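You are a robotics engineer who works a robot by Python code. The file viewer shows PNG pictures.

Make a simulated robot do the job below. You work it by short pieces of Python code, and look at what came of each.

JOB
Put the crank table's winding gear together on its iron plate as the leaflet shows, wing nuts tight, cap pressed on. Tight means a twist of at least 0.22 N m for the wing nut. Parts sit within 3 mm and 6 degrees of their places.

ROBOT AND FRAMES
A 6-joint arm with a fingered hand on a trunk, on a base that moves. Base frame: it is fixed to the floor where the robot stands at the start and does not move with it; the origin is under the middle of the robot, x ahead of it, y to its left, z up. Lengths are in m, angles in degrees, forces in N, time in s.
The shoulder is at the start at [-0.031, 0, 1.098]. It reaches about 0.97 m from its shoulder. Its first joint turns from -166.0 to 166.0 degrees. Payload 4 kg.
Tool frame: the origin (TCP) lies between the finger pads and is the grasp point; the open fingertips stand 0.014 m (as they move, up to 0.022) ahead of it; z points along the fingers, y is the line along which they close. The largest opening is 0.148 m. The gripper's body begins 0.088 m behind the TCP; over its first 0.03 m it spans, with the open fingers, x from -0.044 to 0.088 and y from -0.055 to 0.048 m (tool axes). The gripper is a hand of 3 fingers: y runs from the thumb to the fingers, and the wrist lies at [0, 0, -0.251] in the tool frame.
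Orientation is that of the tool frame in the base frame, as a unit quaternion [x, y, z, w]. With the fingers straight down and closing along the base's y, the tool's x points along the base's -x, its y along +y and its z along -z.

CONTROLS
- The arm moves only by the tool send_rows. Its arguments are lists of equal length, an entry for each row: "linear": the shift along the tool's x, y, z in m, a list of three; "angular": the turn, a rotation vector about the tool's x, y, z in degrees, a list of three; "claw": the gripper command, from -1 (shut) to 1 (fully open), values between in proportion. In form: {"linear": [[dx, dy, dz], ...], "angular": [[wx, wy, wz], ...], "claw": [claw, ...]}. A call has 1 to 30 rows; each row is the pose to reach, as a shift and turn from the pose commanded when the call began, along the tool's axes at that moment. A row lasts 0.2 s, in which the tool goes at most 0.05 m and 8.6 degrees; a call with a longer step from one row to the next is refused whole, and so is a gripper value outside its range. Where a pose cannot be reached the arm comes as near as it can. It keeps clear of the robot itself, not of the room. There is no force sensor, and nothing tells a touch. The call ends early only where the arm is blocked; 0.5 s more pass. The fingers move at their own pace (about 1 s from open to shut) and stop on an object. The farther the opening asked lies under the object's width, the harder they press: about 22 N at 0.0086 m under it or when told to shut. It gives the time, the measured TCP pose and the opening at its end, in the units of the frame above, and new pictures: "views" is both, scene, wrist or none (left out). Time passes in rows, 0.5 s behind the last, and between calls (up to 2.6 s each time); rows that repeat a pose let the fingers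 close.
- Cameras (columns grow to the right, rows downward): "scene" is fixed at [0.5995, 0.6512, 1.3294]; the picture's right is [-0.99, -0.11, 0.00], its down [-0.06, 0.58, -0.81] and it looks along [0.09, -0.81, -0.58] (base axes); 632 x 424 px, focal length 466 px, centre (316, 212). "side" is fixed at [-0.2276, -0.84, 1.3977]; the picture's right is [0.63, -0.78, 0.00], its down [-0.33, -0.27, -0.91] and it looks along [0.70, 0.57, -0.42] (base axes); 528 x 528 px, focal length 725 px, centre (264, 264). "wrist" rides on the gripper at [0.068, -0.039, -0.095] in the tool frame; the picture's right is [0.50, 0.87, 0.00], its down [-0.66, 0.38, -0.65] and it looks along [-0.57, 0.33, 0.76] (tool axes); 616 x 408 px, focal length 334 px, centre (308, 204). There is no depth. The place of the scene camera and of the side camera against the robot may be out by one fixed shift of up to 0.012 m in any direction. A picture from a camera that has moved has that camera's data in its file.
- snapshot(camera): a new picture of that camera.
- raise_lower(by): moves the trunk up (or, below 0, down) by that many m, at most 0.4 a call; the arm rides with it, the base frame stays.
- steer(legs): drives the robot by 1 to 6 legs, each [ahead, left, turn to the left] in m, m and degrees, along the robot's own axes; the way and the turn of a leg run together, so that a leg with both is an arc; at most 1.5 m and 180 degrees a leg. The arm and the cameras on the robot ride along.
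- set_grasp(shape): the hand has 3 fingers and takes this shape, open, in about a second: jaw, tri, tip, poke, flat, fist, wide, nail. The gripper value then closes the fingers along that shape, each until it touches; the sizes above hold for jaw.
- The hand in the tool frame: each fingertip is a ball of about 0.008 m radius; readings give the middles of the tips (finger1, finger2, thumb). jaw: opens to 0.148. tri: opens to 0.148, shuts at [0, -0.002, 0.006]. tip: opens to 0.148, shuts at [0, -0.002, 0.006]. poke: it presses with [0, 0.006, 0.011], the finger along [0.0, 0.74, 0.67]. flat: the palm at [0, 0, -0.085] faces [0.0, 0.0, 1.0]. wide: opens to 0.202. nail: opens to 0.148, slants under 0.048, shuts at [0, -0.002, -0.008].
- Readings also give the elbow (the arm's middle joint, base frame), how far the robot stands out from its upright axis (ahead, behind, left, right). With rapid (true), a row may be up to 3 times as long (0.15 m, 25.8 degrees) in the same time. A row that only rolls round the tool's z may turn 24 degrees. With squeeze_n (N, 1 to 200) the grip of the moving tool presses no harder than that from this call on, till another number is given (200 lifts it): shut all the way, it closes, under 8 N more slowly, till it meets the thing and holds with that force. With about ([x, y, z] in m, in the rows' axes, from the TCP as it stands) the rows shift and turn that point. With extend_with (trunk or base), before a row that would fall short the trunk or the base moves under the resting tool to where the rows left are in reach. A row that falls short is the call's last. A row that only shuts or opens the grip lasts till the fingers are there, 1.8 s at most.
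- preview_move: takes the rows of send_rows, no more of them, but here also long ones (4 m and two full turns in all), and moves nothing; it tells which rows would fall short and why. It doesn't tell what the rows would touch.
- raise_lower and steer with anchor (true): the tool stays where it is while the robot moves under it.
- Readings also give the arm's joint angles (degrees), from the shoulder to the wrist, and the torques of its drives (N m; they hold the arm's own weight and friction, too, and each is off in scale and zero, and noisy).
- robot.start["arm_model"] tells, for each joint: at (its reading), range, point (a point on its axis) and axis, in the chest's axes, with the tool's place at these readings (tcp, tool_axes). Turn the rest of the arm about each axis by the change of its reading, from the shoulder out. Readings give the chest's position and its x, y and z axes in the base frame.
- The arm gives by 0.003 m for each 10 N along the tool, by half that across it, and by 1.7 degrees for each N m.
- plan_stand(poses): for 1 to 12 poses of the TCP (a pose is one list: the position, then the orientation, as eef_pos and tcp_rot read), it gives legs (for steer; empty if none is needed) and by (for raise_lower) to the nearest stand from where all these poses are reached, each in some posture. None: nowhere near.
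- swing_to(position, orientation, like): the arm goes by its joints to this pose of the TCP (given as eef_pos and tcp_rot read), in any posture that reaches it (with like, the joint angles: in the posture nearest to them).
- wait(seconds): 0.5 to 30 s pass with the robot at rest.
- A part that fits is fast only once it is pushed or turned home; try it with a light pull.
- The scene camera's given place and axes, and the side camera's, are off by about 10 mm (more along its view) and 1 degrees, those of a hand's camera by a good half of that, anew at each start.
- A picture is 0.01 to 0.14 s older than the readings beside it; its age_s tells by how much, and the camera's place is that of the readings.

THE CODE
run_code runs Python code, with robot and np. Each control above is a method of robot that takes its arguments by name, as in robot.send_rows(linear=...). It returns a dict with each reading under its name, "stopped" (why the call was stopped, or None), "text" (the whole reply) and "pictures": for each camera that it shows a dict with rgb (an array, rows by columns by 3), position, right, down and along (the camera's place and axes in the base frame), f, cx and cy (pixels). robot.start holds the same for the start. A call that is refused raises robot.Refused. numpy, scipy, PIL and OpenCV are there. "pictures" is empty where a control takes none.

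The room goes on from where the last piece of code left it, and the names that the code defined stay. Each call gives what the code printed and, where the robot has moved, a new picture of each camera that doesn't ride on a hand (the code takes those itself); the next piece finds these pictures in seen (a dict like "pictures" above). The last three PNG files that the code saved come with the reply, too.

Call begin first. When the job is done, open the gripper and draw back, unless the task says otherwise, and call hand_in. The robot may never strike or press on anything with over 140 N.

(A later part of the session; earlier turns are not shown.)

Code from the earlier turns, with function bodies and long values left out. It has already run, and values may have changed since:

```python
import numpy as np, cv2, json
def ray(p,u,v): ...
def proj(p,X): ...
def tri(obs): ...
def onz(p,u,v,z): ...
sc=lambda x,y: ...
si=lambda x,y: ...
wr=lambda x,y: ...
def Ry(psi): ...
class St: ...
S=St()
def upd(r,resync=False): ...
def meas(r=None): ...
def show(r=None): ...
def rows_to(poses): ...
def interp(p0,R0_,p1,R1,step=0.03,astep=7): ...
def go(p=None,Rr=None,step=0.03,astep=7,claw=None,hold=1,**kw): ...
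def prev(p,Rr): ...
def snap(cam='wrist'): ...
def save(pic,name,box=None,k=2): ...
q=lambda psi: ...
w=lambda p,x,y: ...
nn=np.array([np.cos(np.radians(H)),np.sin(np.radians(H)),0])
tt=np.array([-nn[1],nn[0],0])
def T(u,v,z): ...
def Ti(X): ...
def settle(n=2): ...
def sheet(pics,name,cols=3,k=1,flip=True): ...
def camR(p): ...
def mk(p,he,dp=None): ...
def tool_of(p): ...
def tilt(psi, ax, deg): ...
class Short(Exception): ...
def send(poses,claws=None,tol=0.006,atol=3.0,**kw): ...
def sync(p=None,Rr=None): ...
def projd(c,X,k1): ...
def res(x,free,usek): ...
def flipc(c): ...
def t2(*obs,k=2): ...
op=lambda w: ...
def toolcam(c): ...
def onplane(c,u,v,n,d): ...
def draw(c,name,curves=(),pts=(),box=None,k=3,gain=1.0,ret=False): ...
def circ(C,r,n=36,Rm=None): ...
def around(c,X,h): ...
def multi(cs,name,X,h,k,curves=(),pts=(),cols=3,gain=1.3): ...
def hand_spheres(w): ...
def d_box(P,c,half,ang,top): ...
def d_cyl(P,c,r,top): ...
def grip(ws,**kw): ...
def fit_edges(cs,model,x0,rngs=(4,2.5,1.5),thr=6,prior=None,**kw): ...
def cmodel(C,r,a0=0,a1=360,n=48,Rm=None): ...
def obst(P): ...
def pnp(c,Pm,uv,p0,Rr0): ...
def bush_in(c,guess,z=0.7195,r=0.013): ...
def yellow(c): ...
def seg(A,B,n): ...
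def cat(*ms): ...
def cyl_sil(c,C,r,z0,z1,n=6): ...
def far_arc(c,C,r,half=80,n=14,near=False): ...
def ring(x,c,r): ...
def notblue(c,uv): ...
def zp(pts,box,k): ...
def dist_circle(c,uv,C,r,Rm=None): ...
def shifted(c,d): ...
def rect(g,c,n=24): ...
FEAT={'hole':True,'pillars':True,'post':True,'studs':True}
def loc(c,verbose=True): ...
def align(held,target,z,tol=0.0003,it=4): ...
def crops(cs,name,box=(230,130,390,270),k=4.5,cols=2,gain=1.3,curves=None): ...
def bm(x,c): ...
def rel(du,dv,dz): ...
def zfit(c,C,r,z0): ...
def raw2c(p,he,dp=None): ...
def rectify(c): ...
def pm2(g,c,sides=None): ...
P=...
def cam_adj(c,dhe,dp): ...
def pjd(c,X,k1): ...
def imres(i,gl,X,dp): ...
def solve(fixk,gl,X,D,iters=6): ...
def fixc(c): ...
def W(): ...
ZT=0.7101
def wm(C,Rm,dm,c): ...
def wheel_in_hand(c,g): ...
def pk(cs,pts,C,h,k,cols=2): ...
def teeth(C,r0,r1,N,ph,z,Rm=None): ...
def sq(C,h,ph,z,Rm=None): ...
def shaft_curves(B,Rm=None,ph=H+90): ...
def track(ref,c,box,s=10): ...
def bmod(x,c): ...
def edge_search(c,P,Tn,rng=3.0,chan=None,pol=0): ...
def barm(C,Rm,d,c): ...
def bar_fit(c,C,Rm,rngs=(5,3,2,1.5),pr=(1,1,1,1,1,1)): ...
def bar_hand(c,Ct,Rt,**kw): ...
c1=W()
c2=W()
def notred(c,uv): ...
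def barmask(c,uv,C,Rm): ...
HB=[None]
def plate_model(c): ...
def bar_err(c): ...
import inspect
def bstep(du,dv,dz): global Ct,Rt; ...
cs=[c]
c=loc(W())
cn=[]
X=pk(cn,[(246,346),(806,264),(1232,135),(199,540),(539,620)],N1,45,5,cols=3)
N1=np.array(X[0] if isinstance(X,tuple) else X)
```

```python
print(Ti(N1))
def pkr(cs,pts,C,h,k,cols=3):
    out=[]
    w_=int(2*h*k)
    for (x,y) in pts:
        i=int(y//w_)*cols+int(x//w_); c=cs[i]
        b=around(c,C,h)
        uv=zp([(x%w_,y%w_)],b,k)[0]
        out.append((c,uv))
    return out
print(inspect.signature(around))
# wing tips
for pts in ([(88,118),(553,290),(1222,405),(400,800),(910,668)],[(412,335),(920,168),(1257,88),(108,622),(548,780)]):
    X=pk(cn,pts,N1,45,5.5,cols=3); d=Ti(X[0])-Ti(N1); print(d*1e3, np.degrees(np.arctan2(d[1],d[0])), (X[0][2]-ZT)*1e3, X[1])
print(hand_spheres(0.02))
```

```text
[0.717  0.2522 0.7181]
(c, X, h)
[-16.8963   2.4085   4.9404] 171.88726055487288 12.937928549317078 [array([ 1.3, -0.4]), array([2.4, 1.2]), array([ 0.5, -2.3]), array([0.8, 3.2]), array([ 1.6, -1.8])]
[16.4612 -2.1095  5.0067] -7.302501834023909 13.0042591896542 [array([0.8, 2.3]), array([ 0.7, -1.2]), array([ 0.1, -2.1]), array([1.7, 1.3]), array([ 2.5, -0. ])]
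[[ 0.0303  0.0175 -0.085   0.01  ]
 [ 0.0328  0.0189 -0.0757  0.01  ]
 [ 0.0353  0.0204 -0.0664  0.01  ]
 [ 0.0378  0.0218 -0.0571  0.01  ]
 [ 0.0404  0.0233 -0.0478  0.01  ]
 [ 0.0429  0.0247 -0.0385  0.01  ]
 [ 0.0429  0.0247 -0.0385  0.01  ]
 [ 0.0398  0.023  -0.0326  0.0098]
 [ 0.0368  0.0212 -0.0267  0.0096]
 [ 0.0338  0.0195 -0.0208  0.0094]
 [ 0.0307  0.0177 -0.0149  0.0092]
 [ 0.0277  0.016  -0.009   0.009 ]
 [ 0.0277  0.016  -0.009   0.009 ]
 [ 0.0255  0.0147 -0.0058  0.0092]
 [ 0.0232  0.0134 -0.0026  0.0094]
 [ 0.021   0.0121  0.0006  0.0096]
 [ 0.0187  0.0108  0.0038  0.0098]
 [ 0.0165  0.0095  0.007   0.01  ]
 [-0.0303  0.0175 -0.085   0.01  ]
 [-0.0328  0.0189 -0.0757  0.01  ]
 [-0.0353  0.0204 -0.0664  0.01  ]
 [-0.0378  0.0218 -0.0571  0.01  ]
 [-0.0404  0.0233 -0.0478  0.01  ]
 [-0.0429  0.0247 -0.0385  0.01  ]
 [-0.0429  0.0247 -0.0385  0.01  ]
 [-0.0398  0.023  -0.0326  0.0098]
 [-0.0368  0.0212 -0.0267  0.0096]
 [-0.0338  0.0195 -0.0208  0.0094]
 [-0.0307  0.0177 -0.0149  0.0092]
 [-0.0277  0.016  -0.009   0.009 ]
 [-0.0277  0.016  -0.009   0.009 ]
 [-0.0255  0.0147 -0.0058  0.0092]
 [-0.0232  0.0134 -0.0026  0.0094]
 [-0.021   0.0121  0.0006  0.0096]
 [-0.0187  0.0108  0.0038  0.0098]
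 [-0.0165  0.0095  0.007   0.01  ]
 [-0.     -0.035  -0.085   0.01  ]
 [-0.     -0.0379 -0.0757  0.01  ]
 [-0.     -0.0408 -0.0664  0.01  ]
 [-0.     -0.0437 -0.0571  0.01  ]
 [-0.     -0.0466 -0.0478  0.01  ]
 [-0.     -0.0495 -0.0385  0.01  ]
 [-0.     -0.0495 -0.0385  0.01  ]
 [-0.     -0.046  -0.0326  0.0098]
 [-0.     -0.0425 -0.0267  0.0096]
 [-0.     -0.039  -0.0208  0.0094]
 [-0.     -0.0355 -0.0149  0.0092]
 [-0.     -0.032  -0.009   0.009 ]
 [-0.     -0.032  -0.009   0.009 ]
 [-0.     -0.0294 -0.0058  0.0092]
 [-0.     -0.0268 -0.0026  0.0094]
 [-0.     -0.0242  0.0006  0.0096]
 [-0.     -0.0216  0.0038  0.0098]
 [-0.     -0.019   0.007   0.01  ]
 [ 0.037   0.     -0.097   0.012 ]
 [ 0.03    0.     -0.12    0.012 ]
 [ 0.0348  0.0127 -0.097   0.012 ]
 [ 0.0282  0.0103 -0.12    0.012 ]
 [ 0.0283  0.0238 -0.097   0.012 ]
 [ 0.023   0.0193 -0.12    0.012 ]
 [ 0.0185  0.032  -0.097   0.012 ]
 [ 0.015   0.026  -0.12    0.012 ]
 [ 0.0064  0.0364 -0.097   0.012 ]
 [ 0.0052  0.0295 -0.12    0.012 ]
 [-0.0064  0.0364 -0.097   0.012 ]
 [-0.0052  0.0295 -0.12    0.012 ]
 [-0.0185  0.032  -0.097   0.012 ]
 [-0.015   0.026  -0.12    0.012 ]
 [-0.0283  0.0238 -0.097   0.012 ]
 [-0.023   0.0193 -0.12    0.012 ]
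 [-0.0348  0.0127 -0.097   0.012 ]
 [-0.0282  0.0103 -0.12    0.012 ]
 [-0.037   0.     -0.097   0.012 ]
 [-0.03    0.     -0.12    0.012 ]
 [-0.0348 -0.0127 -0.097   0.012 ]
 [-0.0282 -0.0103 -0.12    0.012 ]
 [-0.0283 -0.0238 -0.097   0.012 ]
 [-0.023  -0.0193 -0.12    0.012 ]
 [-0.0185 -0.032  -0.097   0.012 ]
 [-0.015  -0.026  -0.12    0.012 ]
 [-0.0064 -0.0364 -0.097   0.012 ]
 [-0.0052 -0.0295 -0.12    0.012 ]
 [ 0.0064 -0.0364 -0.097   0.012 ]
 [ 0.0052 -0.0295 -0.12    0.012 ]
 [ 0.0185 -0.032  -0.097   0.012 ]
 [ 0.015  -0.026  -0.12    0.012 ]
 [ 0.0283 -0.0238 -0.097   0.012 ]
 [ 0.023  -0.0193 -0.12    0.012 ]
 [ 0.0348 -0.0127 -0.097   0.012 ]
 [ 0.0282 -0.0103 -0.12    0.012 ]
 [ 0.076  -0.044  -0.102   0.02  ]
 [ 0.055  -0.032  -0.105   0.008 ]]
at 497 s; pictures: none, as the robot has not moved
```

```python
wa=-7.0
def az(a): return nn*np.cos(np.radians(a))+tt*np.sin(np.radians(a))
nrm=az(wa+90)
def planept(c,uv,P0,n):
    o=c['position']; r_=ray(c,uv[0],uv[1]); d=r_[1] if isinstance(r_,tuple) else r_
    t=((P0-o)@n)/(d@n); return o+t*d
for pts,sg in (([(800,738),(858,676),(896,672),(912,680),(890,728),(822,765),(672,786),(590,757),(563,788),(556,812),(585,835),(668,828)],1),([(808,246),(868,182),(900,174),(926,180),(896,228),(832,266),(680,296),(620,277),(590,284),(562,318),(592,348),(665,340)],-1)):
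    for c,uv in pkr(cn,pts,N1,45,5.5):
        X=planept(c,uv+np.array([1.5,0])*0,N1+nrm*0.0015*sg,nrm); print(np.round([(X-N1)@az(wa)*1e3,(X[2]-ZT)*1e3],1),end=' ')
    print()
go(S.p,37.5,astep=22)
P=N1-nrm*0.002-nn*0.0007-tt*0.001
go(np.r_[P[:2],0.745],37.5,claw=op(0.045))
c1=W()
go(np.r_[P[:2],0.728],37.5,step=0.006)
c2=W(); print(Ti(c2['tp']),S.last['opening'])
crops([c1,c2],'a.png',box=(208,100,408,290),k=3.6,cols=2)
```

```text
[-4.8  8.6] [-10.6  15.4] [-14.3  13.9] [-15.9  11.6] [-13.7   4.7] [-6.8  2.5] [7.5 8.3] [13.9 17.6] [16.8 14.3] [17.9 10.9] [16.   5.4] [8.6 1.4] 
[4.9 8.6] [ 9.9 16.3] [13.1 15.5] [16.1 12.4] [14.1  5.2] [7.9 2.6] [-7.4  8.7] [-13.   16.6] [-15.6  17.5] [-18.1  13.3] [-15.5   5.4] [-8.6  1.1] 
EXTRA {'out of reach, approached as far as the arm can': 'row 5 (row 5: joint 6 at its end (1 is at the shoulder); short by 0.001 m and 8.0 degrees)'}
SHORT [0.7525 0.0642 0.775 ] time_s: 498.7
eef_pos: [0.753, 0.0634, 0.7764]
tcp_rot: [0.789, -0.614, -0.004, -0.007]
opening: 0.0692
shape: jaw
fingertips: [[0.0374, 0.0204, 0.0065], [-0.0371, 0.0207, 0.0059], [0.0004, -0.0437, 0.0061]]
joint angles: [-19.1, 41.3, 0.0, 102.0, -4.1, 28.3, 172.7]
joint torques: [-0.63, -19.7, 1.07, -2.5, -0.06, -0.15, 0.0]
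elbow: [0.5561, 0.0365, 1.3103]
out of reach, approached as far as the arm can: row 5 (row 5: joint 6 at its end (1 is at the shoulder); short by 0.001 m and 8.0 degrees)
joints allow a turn about the tool's z of: [0.0, -340.0]
trunk travel left (down, up): [-0.25, 0.067]
robot x, y, heading: [0.2788, 0.0187, -15.4]
stands out: [0.544, 0.293, 0.357, 0.26]
chest position: [0.2179, 0.0343, 1.103]
chest axes: [[0.9522, -0.2637, -0.1541], [0.2669, 0.9637, -0.0001], [0.1486, -0.0411, 0.988]]
Traceback (most recent call last):
  File "code96", line 11, in <module>
    go(S.p,37.5,astep=22)
    ~~^^^^^^^^^^^^^^^^^^^
  File "code4", line 52, in go
    return send(poses,[c]*len(poses),**kw)
  File "code14", line 19, in send
    print('SHORT',S.p,r['text']); upd(r,True); raise Short()
                                               ^^^^^^^^^^^^^
Short
at 499 s; pictures: scene, side
```

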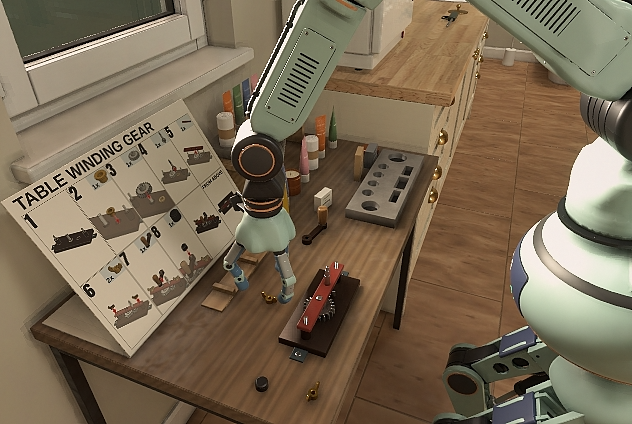

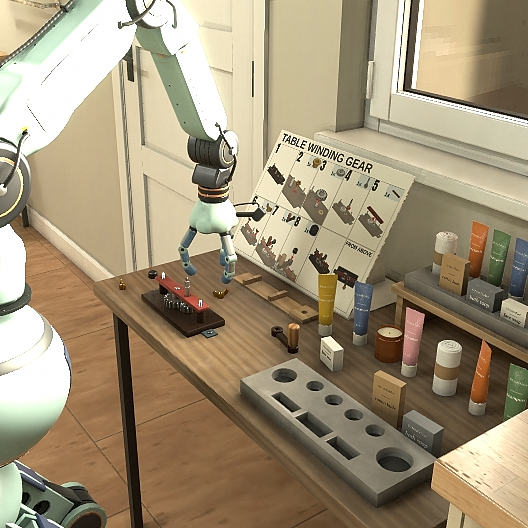

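```python
def curpsi():
    ja=S.last['joint angles']; g=-90-ja[6]-ja[0]
    best=min(np.arange(g-40,g+40,0.05),key=lambda p:-np.trace(Ry(p).T@S.R))
    return round(float(best),2)
def roll(ps,astep=22,claw=None):
    p0=curpsi(); n=max(1,int(np.ceil(abs(ps-p0)/astep)))
    cl=S.claw if claw is None else claw
    poses=[(S.p.copy(),Ry(p0+(ps-p0)*(i+1)/n)) for i in range(n)]
    # at most ~170 deg per call (rows are rotation vectors from the call's start)
    m=max(1,int(165//abs((ps-p0)/n+1e-9)))
    for i in range(0,n,m):
        ch=poses[i:i+m]; send(ch+[ch[-1]],[cl]*(len(ch)+1))
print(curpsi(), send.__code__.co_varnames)
go(T(0.708,0.263,0.78),-235)
roll(37.5)
print(curpsi(),S.last['joint angles'])
P=N1-nrm*0.002-nn*0.0007-tt*0.001
go(np.r_[P[:2],0.745],37.5,claw=op(0.045))
c1=W()
go(np.r_[P[:2],0.728],37.5,step=0.006)
c2=W(); print(Ti(c2['tp']),S.last['opening'])
crops([c1,c2],'a.png',box=(208,100,408,290),k=3.6,cols=2)
```

```text
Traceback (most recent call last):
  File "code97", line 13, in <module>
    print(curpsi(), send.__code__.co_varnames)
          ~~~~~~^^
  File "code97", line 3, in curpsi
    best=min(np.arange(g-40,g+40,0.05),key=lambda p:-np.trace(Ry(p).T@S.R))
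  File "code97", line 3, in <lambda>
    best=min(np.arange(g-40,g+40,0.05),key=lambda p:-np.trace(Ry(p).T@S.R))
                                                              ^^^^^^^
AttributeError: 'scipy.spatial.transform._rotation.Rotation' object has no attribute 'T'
at 499 s; pictures: none, as the robot has not moved
```

```python
def curpsi():
    ja=S.last['joint angles']; g=-90-ja[6]-ja[0]
    from scipy.optimize import minimize_scalar
    r_=minimize_scalar(lambda p:(Ry(p).inv()*S.R).magnitude()**2,bounds=(g-50,g+50),method='bounded')
    return round(float(r_.x),2)
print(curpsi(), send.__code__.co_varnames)
go(T(0.708,0.263,0.78),-235)
roll(37.5)
print(curpsi(),S.last['joint angles'])
P=N1-nrm*0.002-nn*0.0007-tt*0.001
go(np.r_[P[:2],0.745],37.5,claw=op(0.045))
c1=W()
go(np.r_[P[:2],0.728],37.5,step=0.006)
c2=W(); print(Ti(c2['tp']),S.last['opening'])
crops([c1,c2],'a.png',box=(208,100,408,290),k=3.6,cols=2)
```

```text
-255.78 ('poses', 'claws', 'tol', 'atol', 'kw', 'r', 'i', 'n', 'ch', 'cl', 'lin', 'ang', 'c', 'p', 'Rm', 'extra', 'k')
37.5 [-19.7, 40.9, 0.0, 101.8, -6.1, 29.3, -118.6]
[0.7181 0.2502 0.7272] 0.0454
at 505 s; pictures: scene, side, a.png
```

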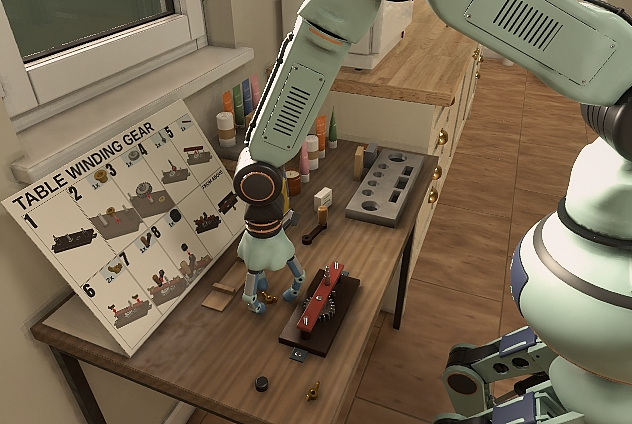

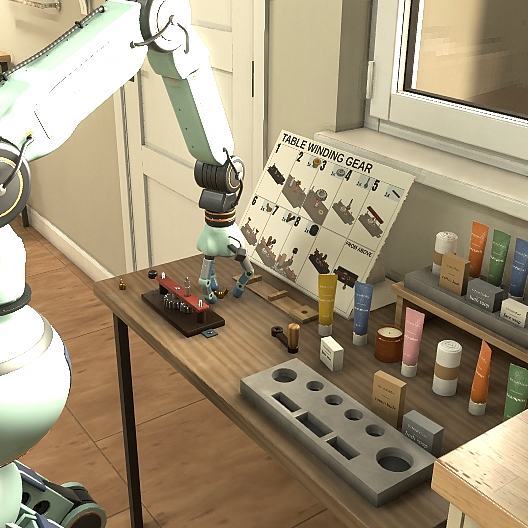

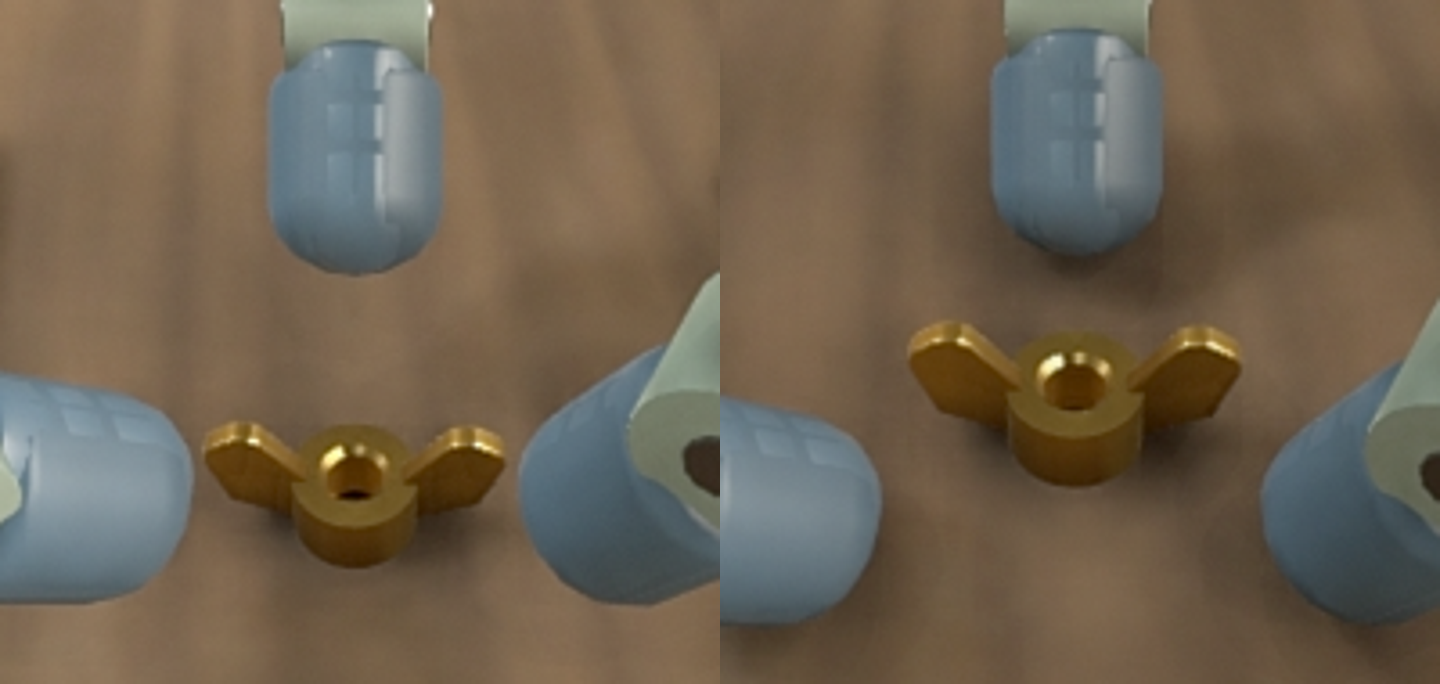

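```python
go(np.r_[S.p[:2],0.7255],37.5,step=0.003)
c1=W(); print(Ti(c1['tp']),S.last['opening'],S.last['fingertips'],S.last['joint torques'])
grip([0.035,0.028,0.024],squeeze_n=6)
c2=W(); print(Ti(c2['tp']),S.last['opening'],S.last['fingertips'],S.last['joint torques'])
grip([0.020,0.016,0.01,0.0,0.0],squeeze_n=6)
c3=W(); print(Ti(c3['tp']),S.last['opening'],S.last['fingertips'],S.last['joint torques'])
crops([c1,c2,c3],'a.png',box=(238,120,378,270),k=3.6,cols=3)
```

```text
[0.7163 0.2501 0.7251] 0.0455 [[0.026, 0.0145, 0.0055], [-0.0263, 0.0155, 0.0068], [0.0004, -0.0308, 0.006]] [-0.91, -19.33, 1.85, -2.75, -0.12, -0.23, 0.18]
[0.7162 0.2501 0.725 ] 0.0271 [[0.0182, 0.0107, 0.0058], [-0.0178, 0.0096, 0.0049], [-0.0005, -0.0199, 0.005]] [-1.52, -20.29, 1.57, -2.18, -0.09, -0.15, 0.18]
[0.7163 0.2503 0.7247] 0.0173 [[0.0108, 0.0048, 0.0038], [-0.0115, 0.007, 0.0052], [-0.0003, -0.0135, 0.0048]] [-1.05, -20.44, 2.54, -2.41, -0.14, -0.21, 0.15]
at 509 s; pictures: scene, side, a.png
```

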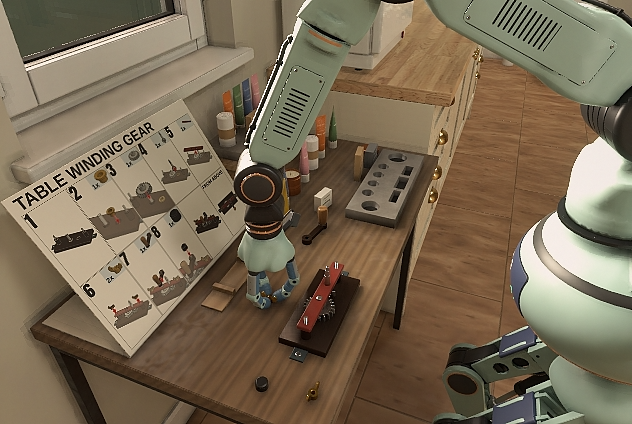

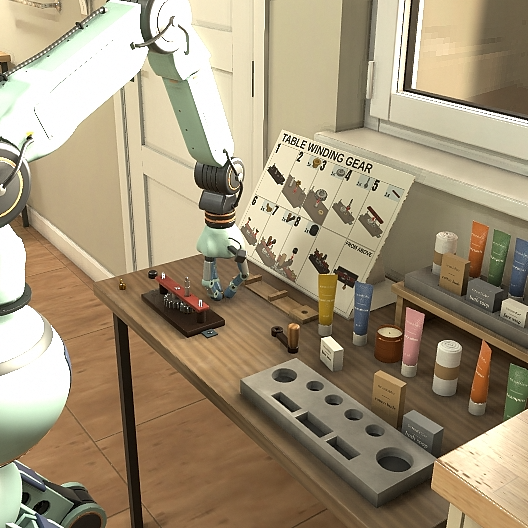

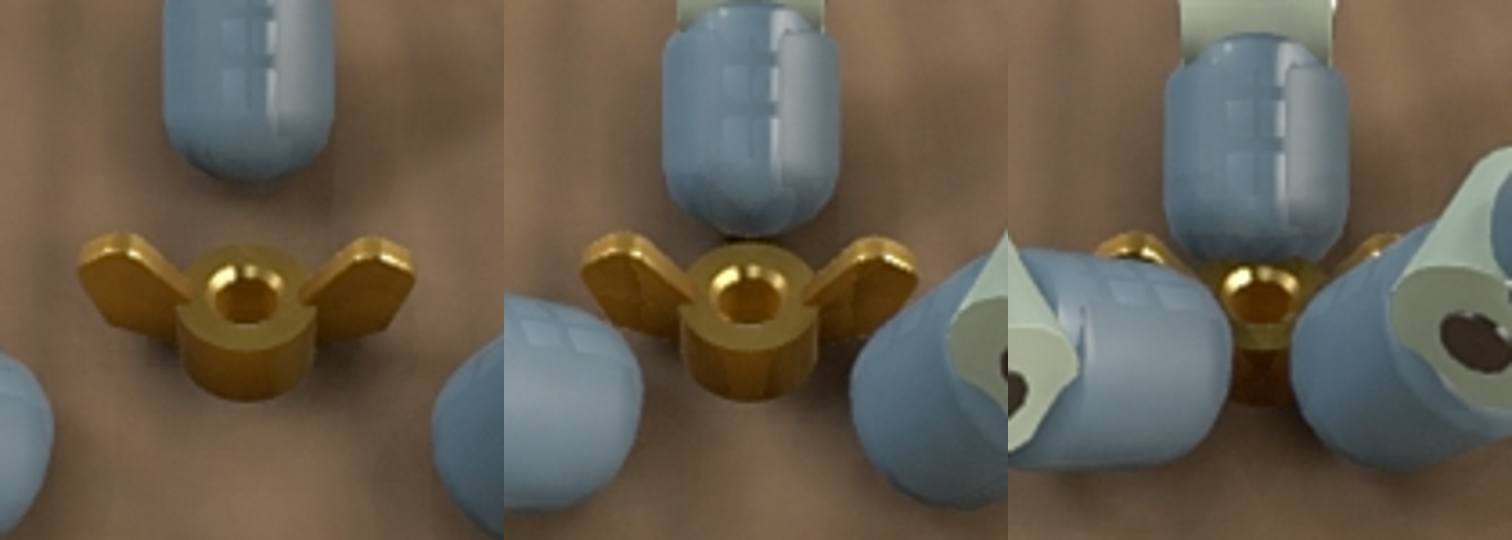

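```python
go(S.p+[0,0,0.012],S.R,step=0.004)
c1=W(); print(Ti(c1['tp']),S.last['opening'],S.last['fingertips'])
upd(robot.wait(seconds=2))
c2=W(); print(Ti(c2['tp']),S.last['opening'],S.last['fingertips'])
crops([c3,c1,c2],'a.png',box=(268,165,348,255),k=6.2,cols=3,gain=1.6)
```

```text
[0.7161 0.2513 0.7376] 0.0166 [[0.0108, 0.0048, 0.0038], [-0.0115, 0.007, 0.0052], [-0.0003, -0.0135, 0.0048]]
[0.7162 0.2511 0.738 ] 0.0001 [[0.0066, 0.0046, 0.007], [-0.0071, 0.004, 0.0084], [-0.0002, -0.0064, 0.0071]]
at 512 s; pictures: scene, side, a.png
```

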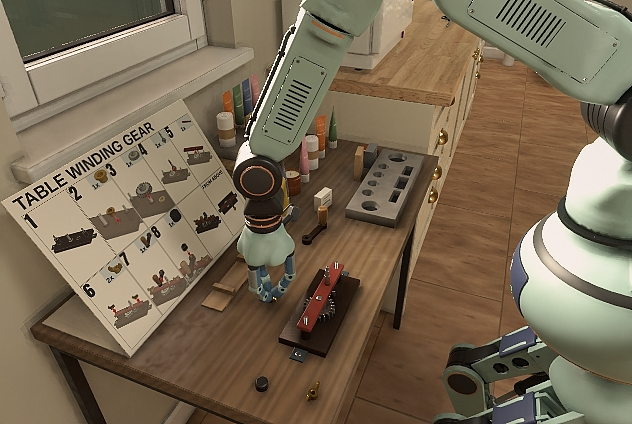

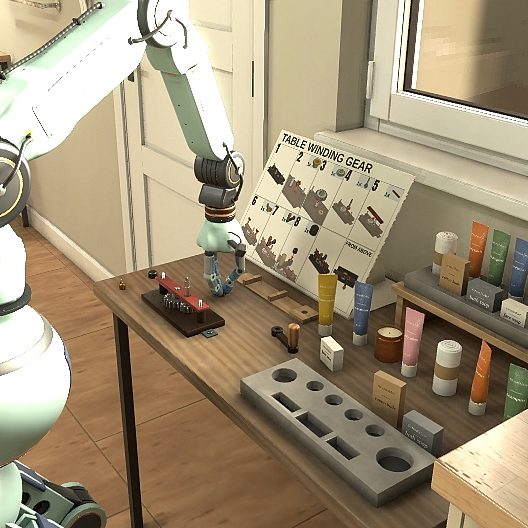

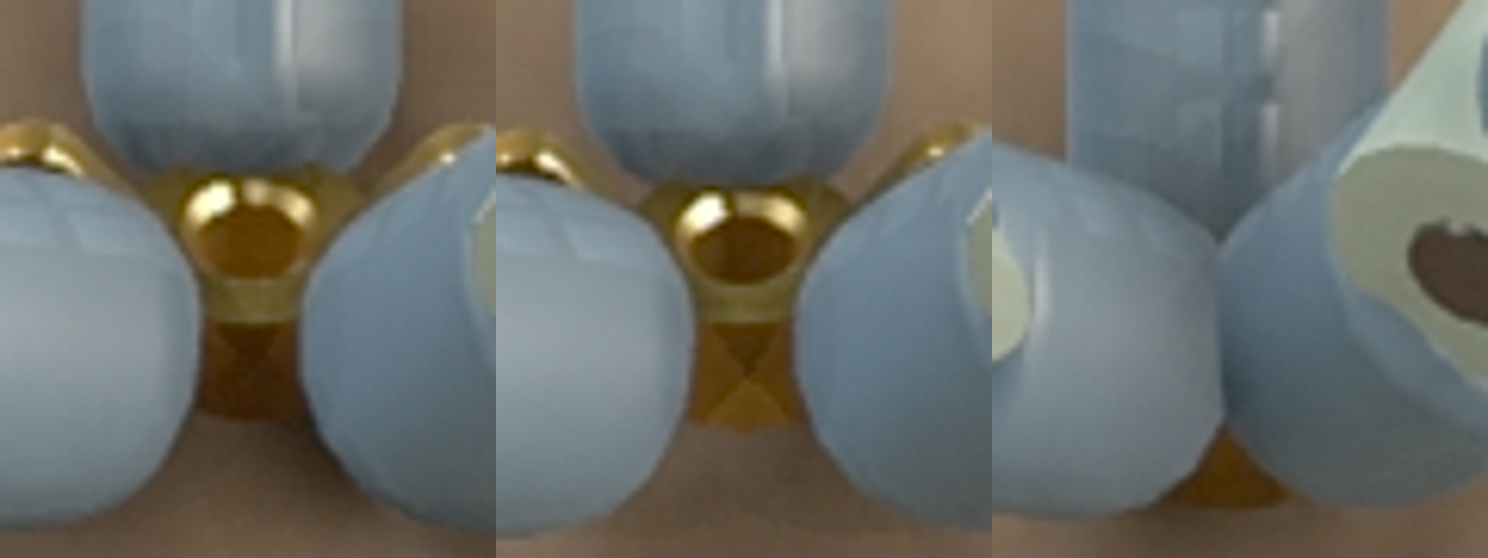

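```python
go(S.p+[0,0,0.02],S.R,step=0.005)
grip([0.02,0.045,0.045])
c1=W()
crops([c1],'a.png',box=(208,130,408,330),k=4,cols=1,gain=1.4)
print(S.last['text'])
```

```text
time_s: 515.1
eef_pos: [0.7578, 0.0494, 0.7572]
tcp_rot: [-0.324, 0.946, 0.0, -0.003]
opening: 0.0428
shape: jaw
fingertips: [[0.0263, 0.0146, 0.0061], [-0.0257, 0.0149, 0.0066], [-0.0005, -0.0308, 0.0064]]
joint angles: [-17.8, 44.0, 0.0, 100.2, -5.8, 27.7, -120.5]
joint torques: [-1.29, -19.99, 1.42, -3.5, -0.12, -0.07, 0.08]
elbow: [0.5642, 0.0284, 1.2962]
joints allow a turn about the tool's z of: [290.0, -50.0]
trunk travel left (down, up): [-0.25, 0.067]
robot x, y, heading: [0.2788, 0.0187, -15.4]
stands out: [0.518, 0.293, 0.357, 0.26]
chest position: [0.2178, 0.0343, 1.103]
chest axes: [[0.9522, -0.2637, -0.1542], [0.2669, 0.9637, 0.0], [0.1486, -0.0411, 0.988]]
at 515 s; pictures: scene, side, a.png
```

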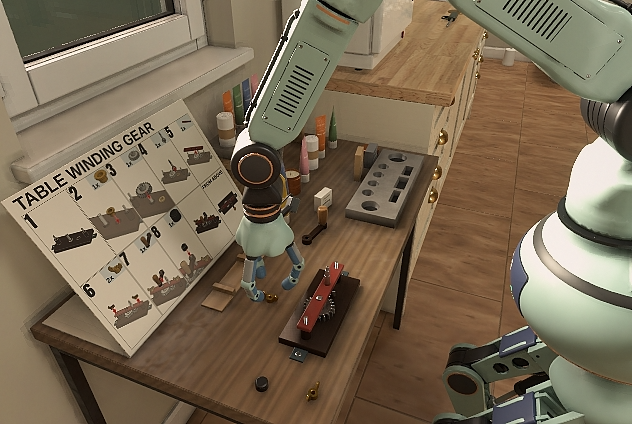

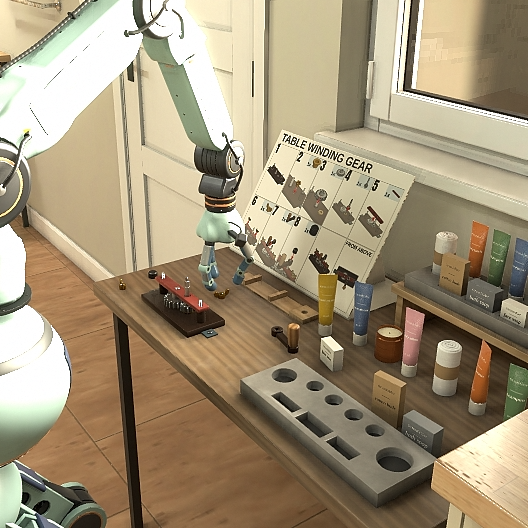

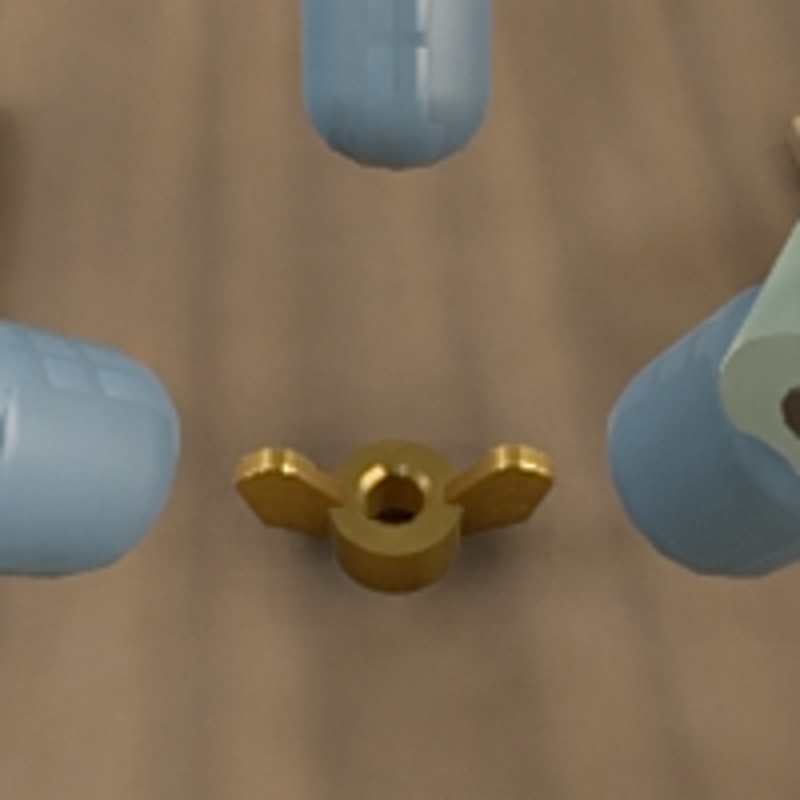

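```python
go(np.r_[S.p[:2],0.84],S.R)
upd(robot.set_grasp(shape='nail')); S.claw=1
cs=[]
for w in (0.06,0.048,0.04,0.03,0.02,0.012,0.0):
    grip([w,w,w],squeeze_n=5)
    r=robot.wait(seconds=0.5); upd(r)
    f=np.array(r['fingertips']); print(w,r['opening'],np.round(np.hypot(f[:,0],f[:,1])*1e3,1),np.round(f[:,2]*1e3,1))
    if w in (0.048,0.03,0.02,0.0): cs.append(W())
crops(cs,'a.png',box=(128,40,488,280),k=2,cols=2,gain=1.2)
```

```text
0.06 0.0603 [37.3 37.5 36.4] [-0.6 -1.2 -0.8]
0.048 0.0485 [31.9 32.2 31.6] [-7.9 -7.9 -7.6]
0.04 0.0384 [27.8 28.1 28.3] [-7.7 -7.9 -7.9]
0.03 0.0296 [23.1 23.3 23.4] [-8.  -8.1 -8.2]
0.02 0.0195 [17.3 17.4 17.2] [-9.4 -8.9 -8.1]
0.012 0.012 [14.3 14.1 14.1] [-8.3 -8.1 -8. ]
0.0 0.0002 [7.6 7.5 5.5] [-6.6 -8.2 -6.7]
at 533 s; pictures: scene, side, a.png
```

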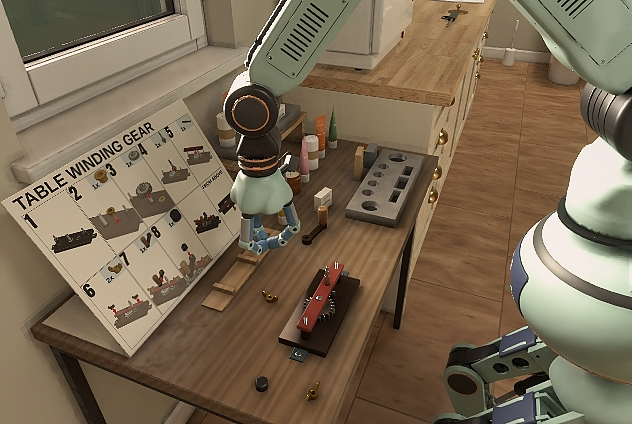

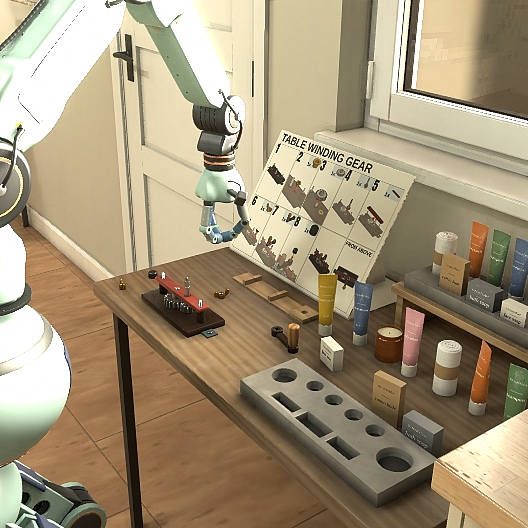

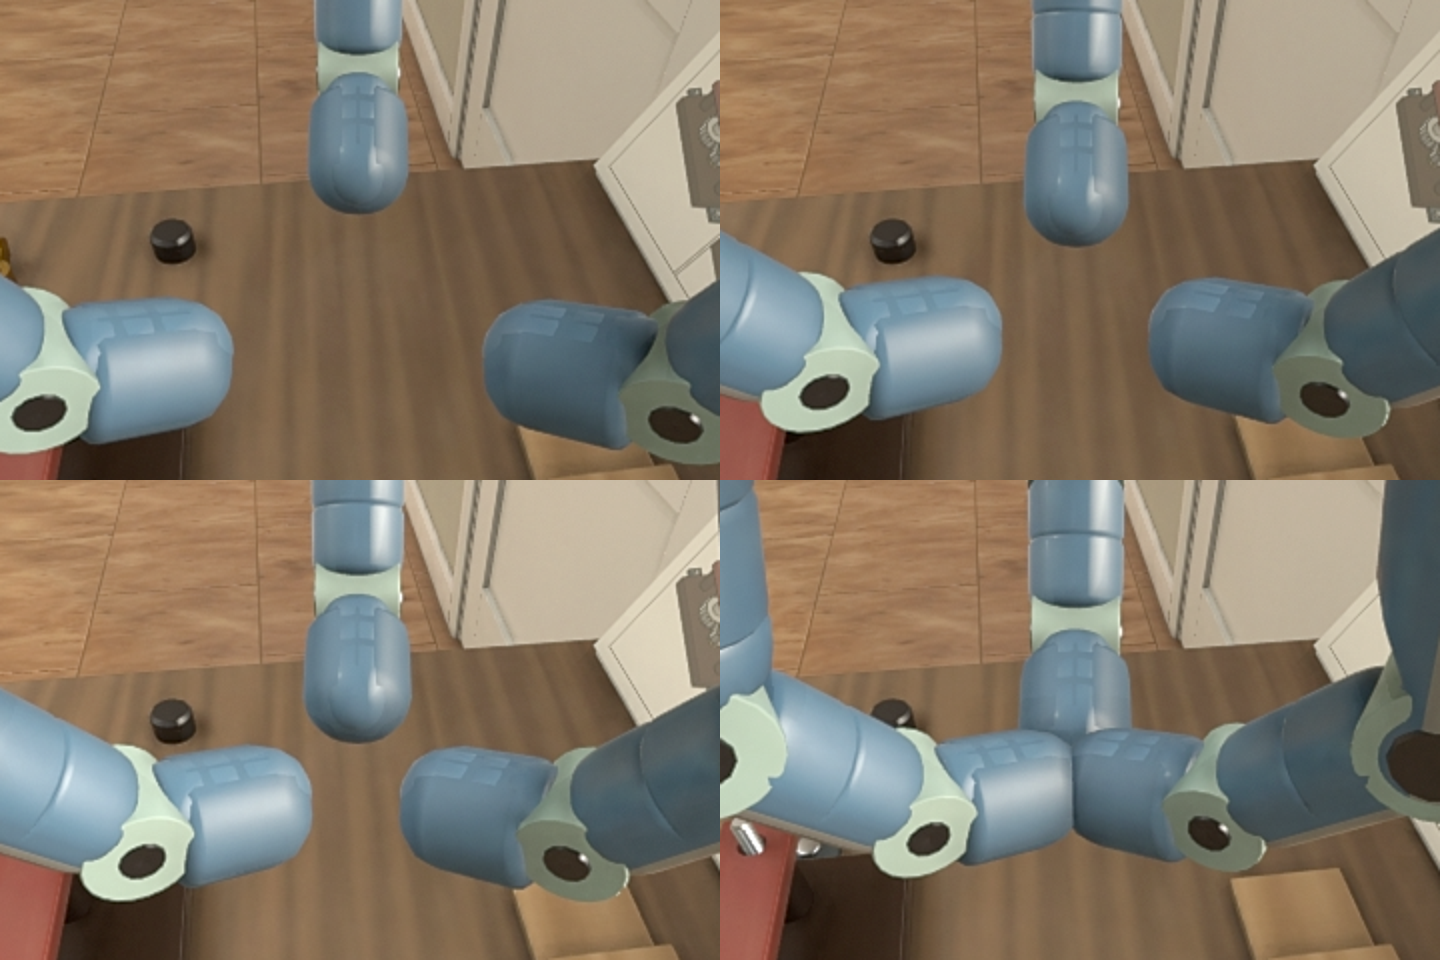

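```python
uv=zp([(396,492)],(208,130,408,330),4)[0]
N1b=onz(c1,uv[0],uv[1],0.7186); print(Ti(N1b),Ti(N1))
N1=N1b
grip([0.032,0.032])
P=N1-nrm*0.002-nn*0.0005-tt*0.001
go(np.r_[P[:2],0.735],37.5)
c1=W()
def st(tag=''):
    r=S.last; f=np.array(r['fingertips'])
    print(tag,'cmd',np.round(Ti(S.p),4),'eef',np.round(Ti(np.array(r['eef_pos'])),4),'op',r['opening'],'r',np.round(np.hypot(f[:,0],f[:,1])*1e3,1),'z',np.round(f[:,2]*1e3,1),'tq',r['joint torques'])
st()
for z in (0.722,0.718,0.715,0.713,0.712,0.711):
    go(np.r_[S.p[:2],z],37.5,step=0.005); st()
    if S.last['joint torques'][1]>-18.3: break
c2=W(); print(Ti(c2['tp']))
crops([c1,c2],'a.png',box=(208,80,408,280),k=3.6,cols=2)
```

```text
[0.7164 0.2508 0.7186] [0.717  0.2522 0.7181]
 cmd [0.7157 0.2478 0.735 ] eef [0.7156 0.2479 0.7323] op 0.0316 r [23.5 24.9 24.1] z [-8.5 -8.4 -8.2] tq [-1.3, -19.7, 2.14, -2.68, -0.27, -0.18, 0.2]
 cmd [0.7157 0.2478 0.722 ] eef [0.716  0.2479 0.7197] op 0.0316 r [23.5 24.9 24.1] z [-8.5 -8.4 -8.2] tq [-1.32, -20.3, 1.68, -2.51, -0.24, -0.15, 0.12]
 cmd [0.7157 0.2478 0.718 ] eef [0.7156 0.2471 0.7149] op 0.0316 r [23.5 24.9 24.1] z [-8.5 -8.4 -8.2] tq [-1.02, -20.71, 1.68, -3.05, -0.13, -0.25, 0.16]
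 cmd [0.7157 0.2478 0.715 ] eef [0.7157 0.2486 0.7123] op 0.0316 r [23.5 24.9 24.1] z [-8.5 -8.4 -8.2] tq [-1.37, -21.41, 1.79, -2.65, -0.1, -0.1, 0.17]
 cmd [0.7157 0.2478 0.713 ] eef [0.7156 0.2477 0.7115] op 0.0316 r [23.5 24.9 24.1] z [-8.5 -8.4 -8.2] tq [-0.91, -20.34, 1.7, -2.24, -0.16, -0.27, 0.21]
 cmd [0.7157 0.2478 0.712 ] eef [0.7149 0.2484 0.7106] op 0.0316 r [23.5 24.9 24.1] z [-8.5 -8.4 -8.2] tq [-1.22, -20.79, 1.56, -2.75, -0.21, -0.15, 0.19]
 cmd [0.7157 0.2478 0.711 ] eef [0.7149 0.2485 0.7101] op 0.0318 r [23.5 24.9 24.1] z [-8.5 -8.4 -8.2] tq [-0.63, -20.51, 0.86, -2.34, -0.01, -0.12, 0.08]
[0.7159 0.249  0.7106]
at 539 s; pictures: scene, side, a.png
```

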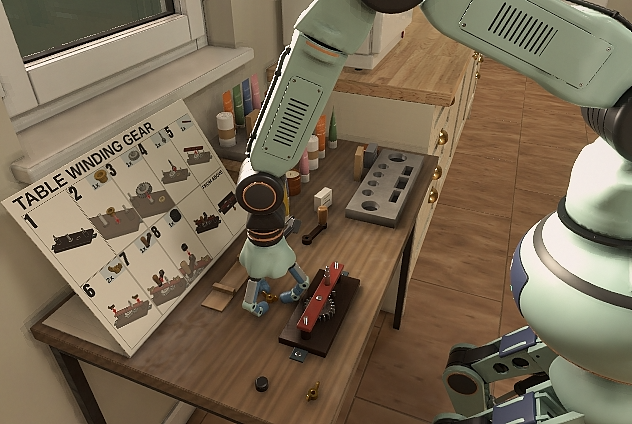

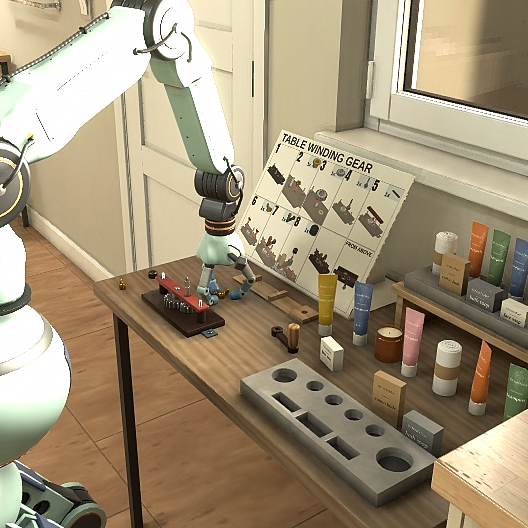

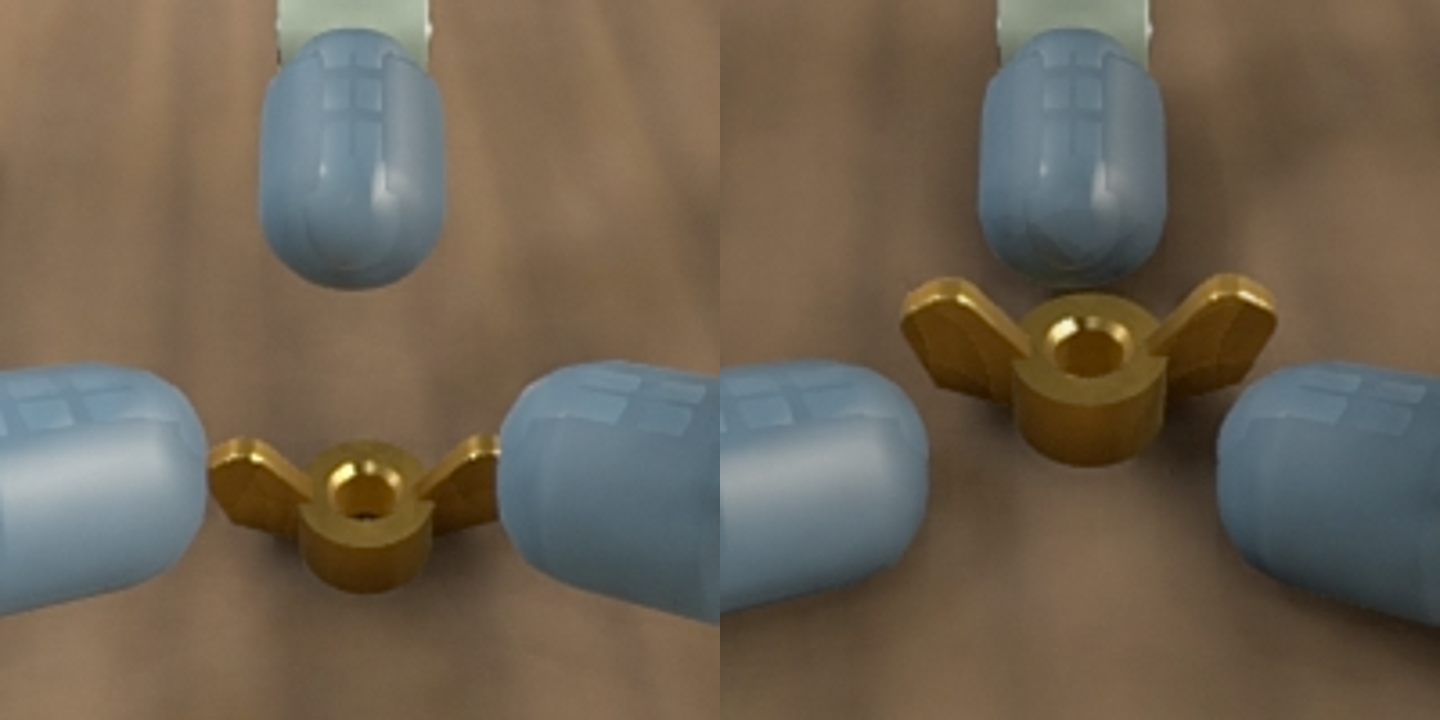

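```python
go(np.r_[S.p[:2],0.7100]+nn*0.0006,37.5,step=0.005); st()
grip([0.0,0.0],squeeze_n=3); st()
c1=W()
upd(robot.wait(seconds=0.5)); st()
c2=W(); print(Ti(c2['tp']))
crops([c1,c2],'a.png',box=(248,120,368,240),k=6,cols=2,gain=1.5)
```

```text
cmd [0.7163 0.2478 0.71  ] eef [0.7154 0.249  0.709 ] op 0.0319 r [23.5 23.7 24.1] z [-8.5 -7.9 -8.2] tq [-1.37, -19.52, 1.36, -2.75, -0.16, -0.32, 0.22]
 cmd [0.7163 0.2478 0.71  ] eef [0.7157 0.2491 0.7087] op 0.017 r [15.  14.7 15.9] z [-8.1 -8.9 -9. ] tq [-1.25, -19.84, 2.08, -1.79, -0.18, -0.06, 0.16]
 cmd [0.7163 0.2478 0.71  ] eef [0.7158 0.2489 0.7091] op 0.012 r [13.9 16.1 12. ] z [-7.8 -8.6 -7.8] tq [-1.37, -19.31, 2.2, -1.49, -0.24, -0.12, 0.25]
[0.717  0.2495 0.7101]
at 541 s; pictures: scene, side, a.png
```

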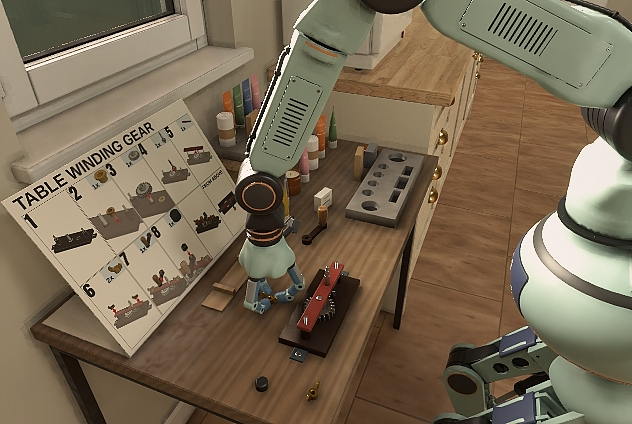

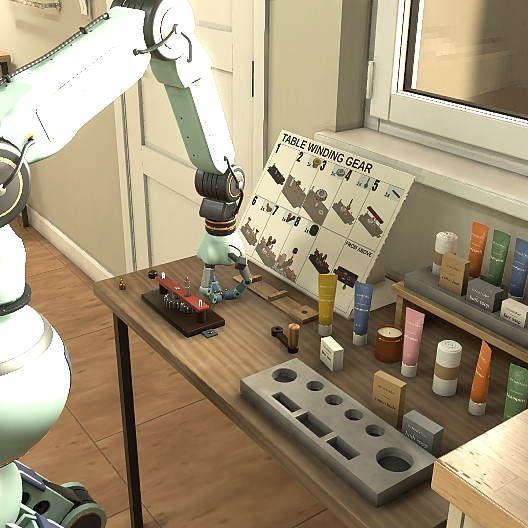

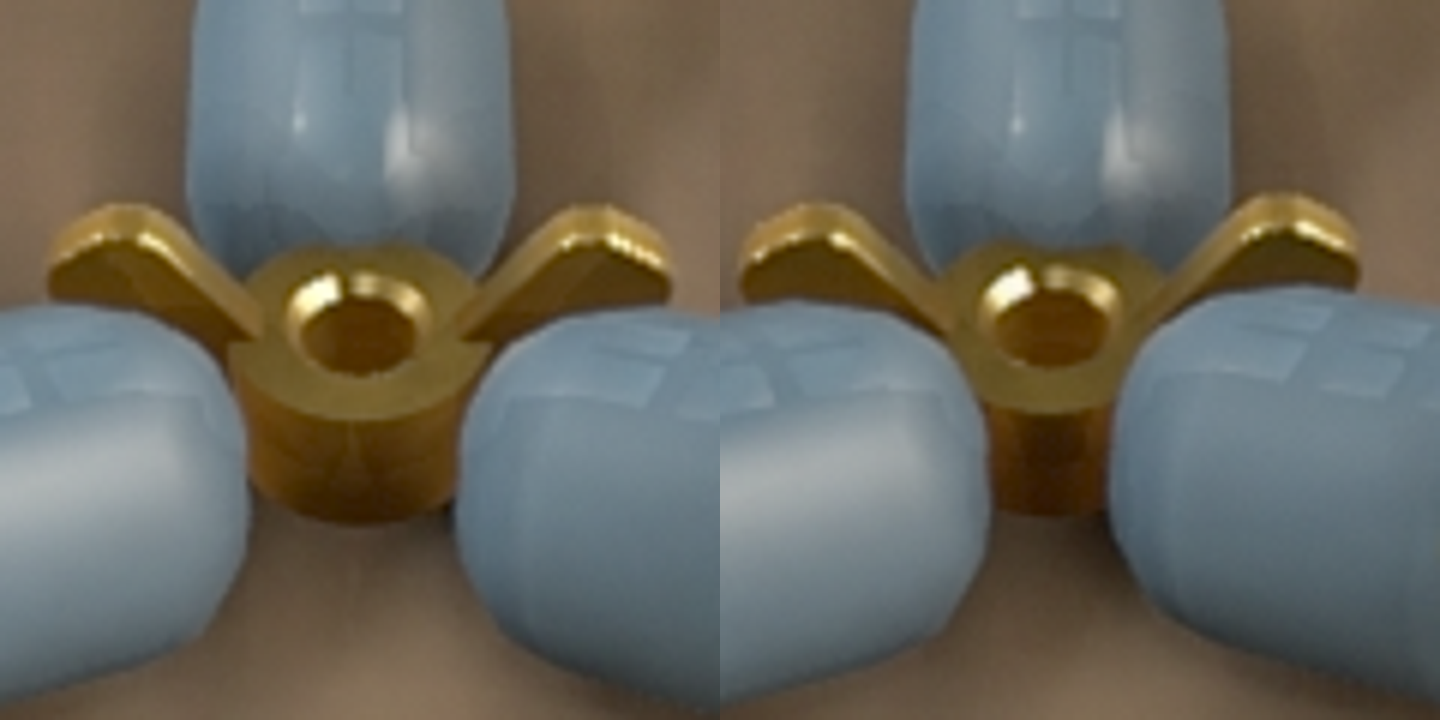

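```python
upd(robot.wait(seconds=0.5)); st()
cs=[W()]
go(S.p+[0,0,0.006],S.R,step=0.003); st(); cs.append(W())
for t in (1,2,3,4):
    upd(robot.wait(seconds=t)); st(); cs.append(W())
crops(cs,'a.png',box=(248,130,368,230),k=4.1,cols=3,gain=1.5)
```

```text
cmd [0.7163 0.2478 0.71  ] eef [0.7156 0.2493 0.7087] op 0.0118 r [12.4 15.  12.9] z [-9.3 -8.6 -9.2] tq [-1.68, -20.25, 1.89, -2.11, -0.16, -0.1, -0.03]
 cmd [0.7163 0.2478 0.716 ] eef [0.7157 0.2488 0.7145] op 0.012 r [12.6 14.8 12.9] z [-8.  -7.5 -9.2] tq [-0.81, -20.57, 1.84, -2.11, -0.06, 0.0, 0.19]
 cmd [0.7163 0.2478 0.716 ] eef [0.7159 0.2488 0.7144] op 0.012 r [12.6 14.8 12.9] z [-8.  -7.5 -9.2] tq [-1.68, -20.61, 1.64, -2.2, -0.2, -0.16, 0.18]
 cmd [0.7163 0.2478 0.716 ] eef [0.7159 0.2488 0.7144] op 0.012 r [12.8 14.8 12.7] z [-9.2 -7.5 -7.9] tq [-0.6, -21.49, 2.25, -2.3, -0.09, -0.11, 0.17]
 cmd [0.7163 0.2478 0.716 ] eef [0.7159 0.2488 0.7144] op 0.0117 r [11.  14.8 12.8] z [-8.2 -7.5 -9. ] tq [-0.81, -20.39, 1.99, -2.18, -0.14, -0.1, 0.12]
 cmd [0.7163 0.2478 0.716 ] eef [0.7159 0.2488 0.7144] op 0.0112 r [12.4 14.8 12.8] z [-8.  -7.5 -9. ] tq [-0.83, -20.41, 1.43, -2.53, -0.14, -0.07, 0.1]
at 552 s; pictures: scene, side, a.png
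```

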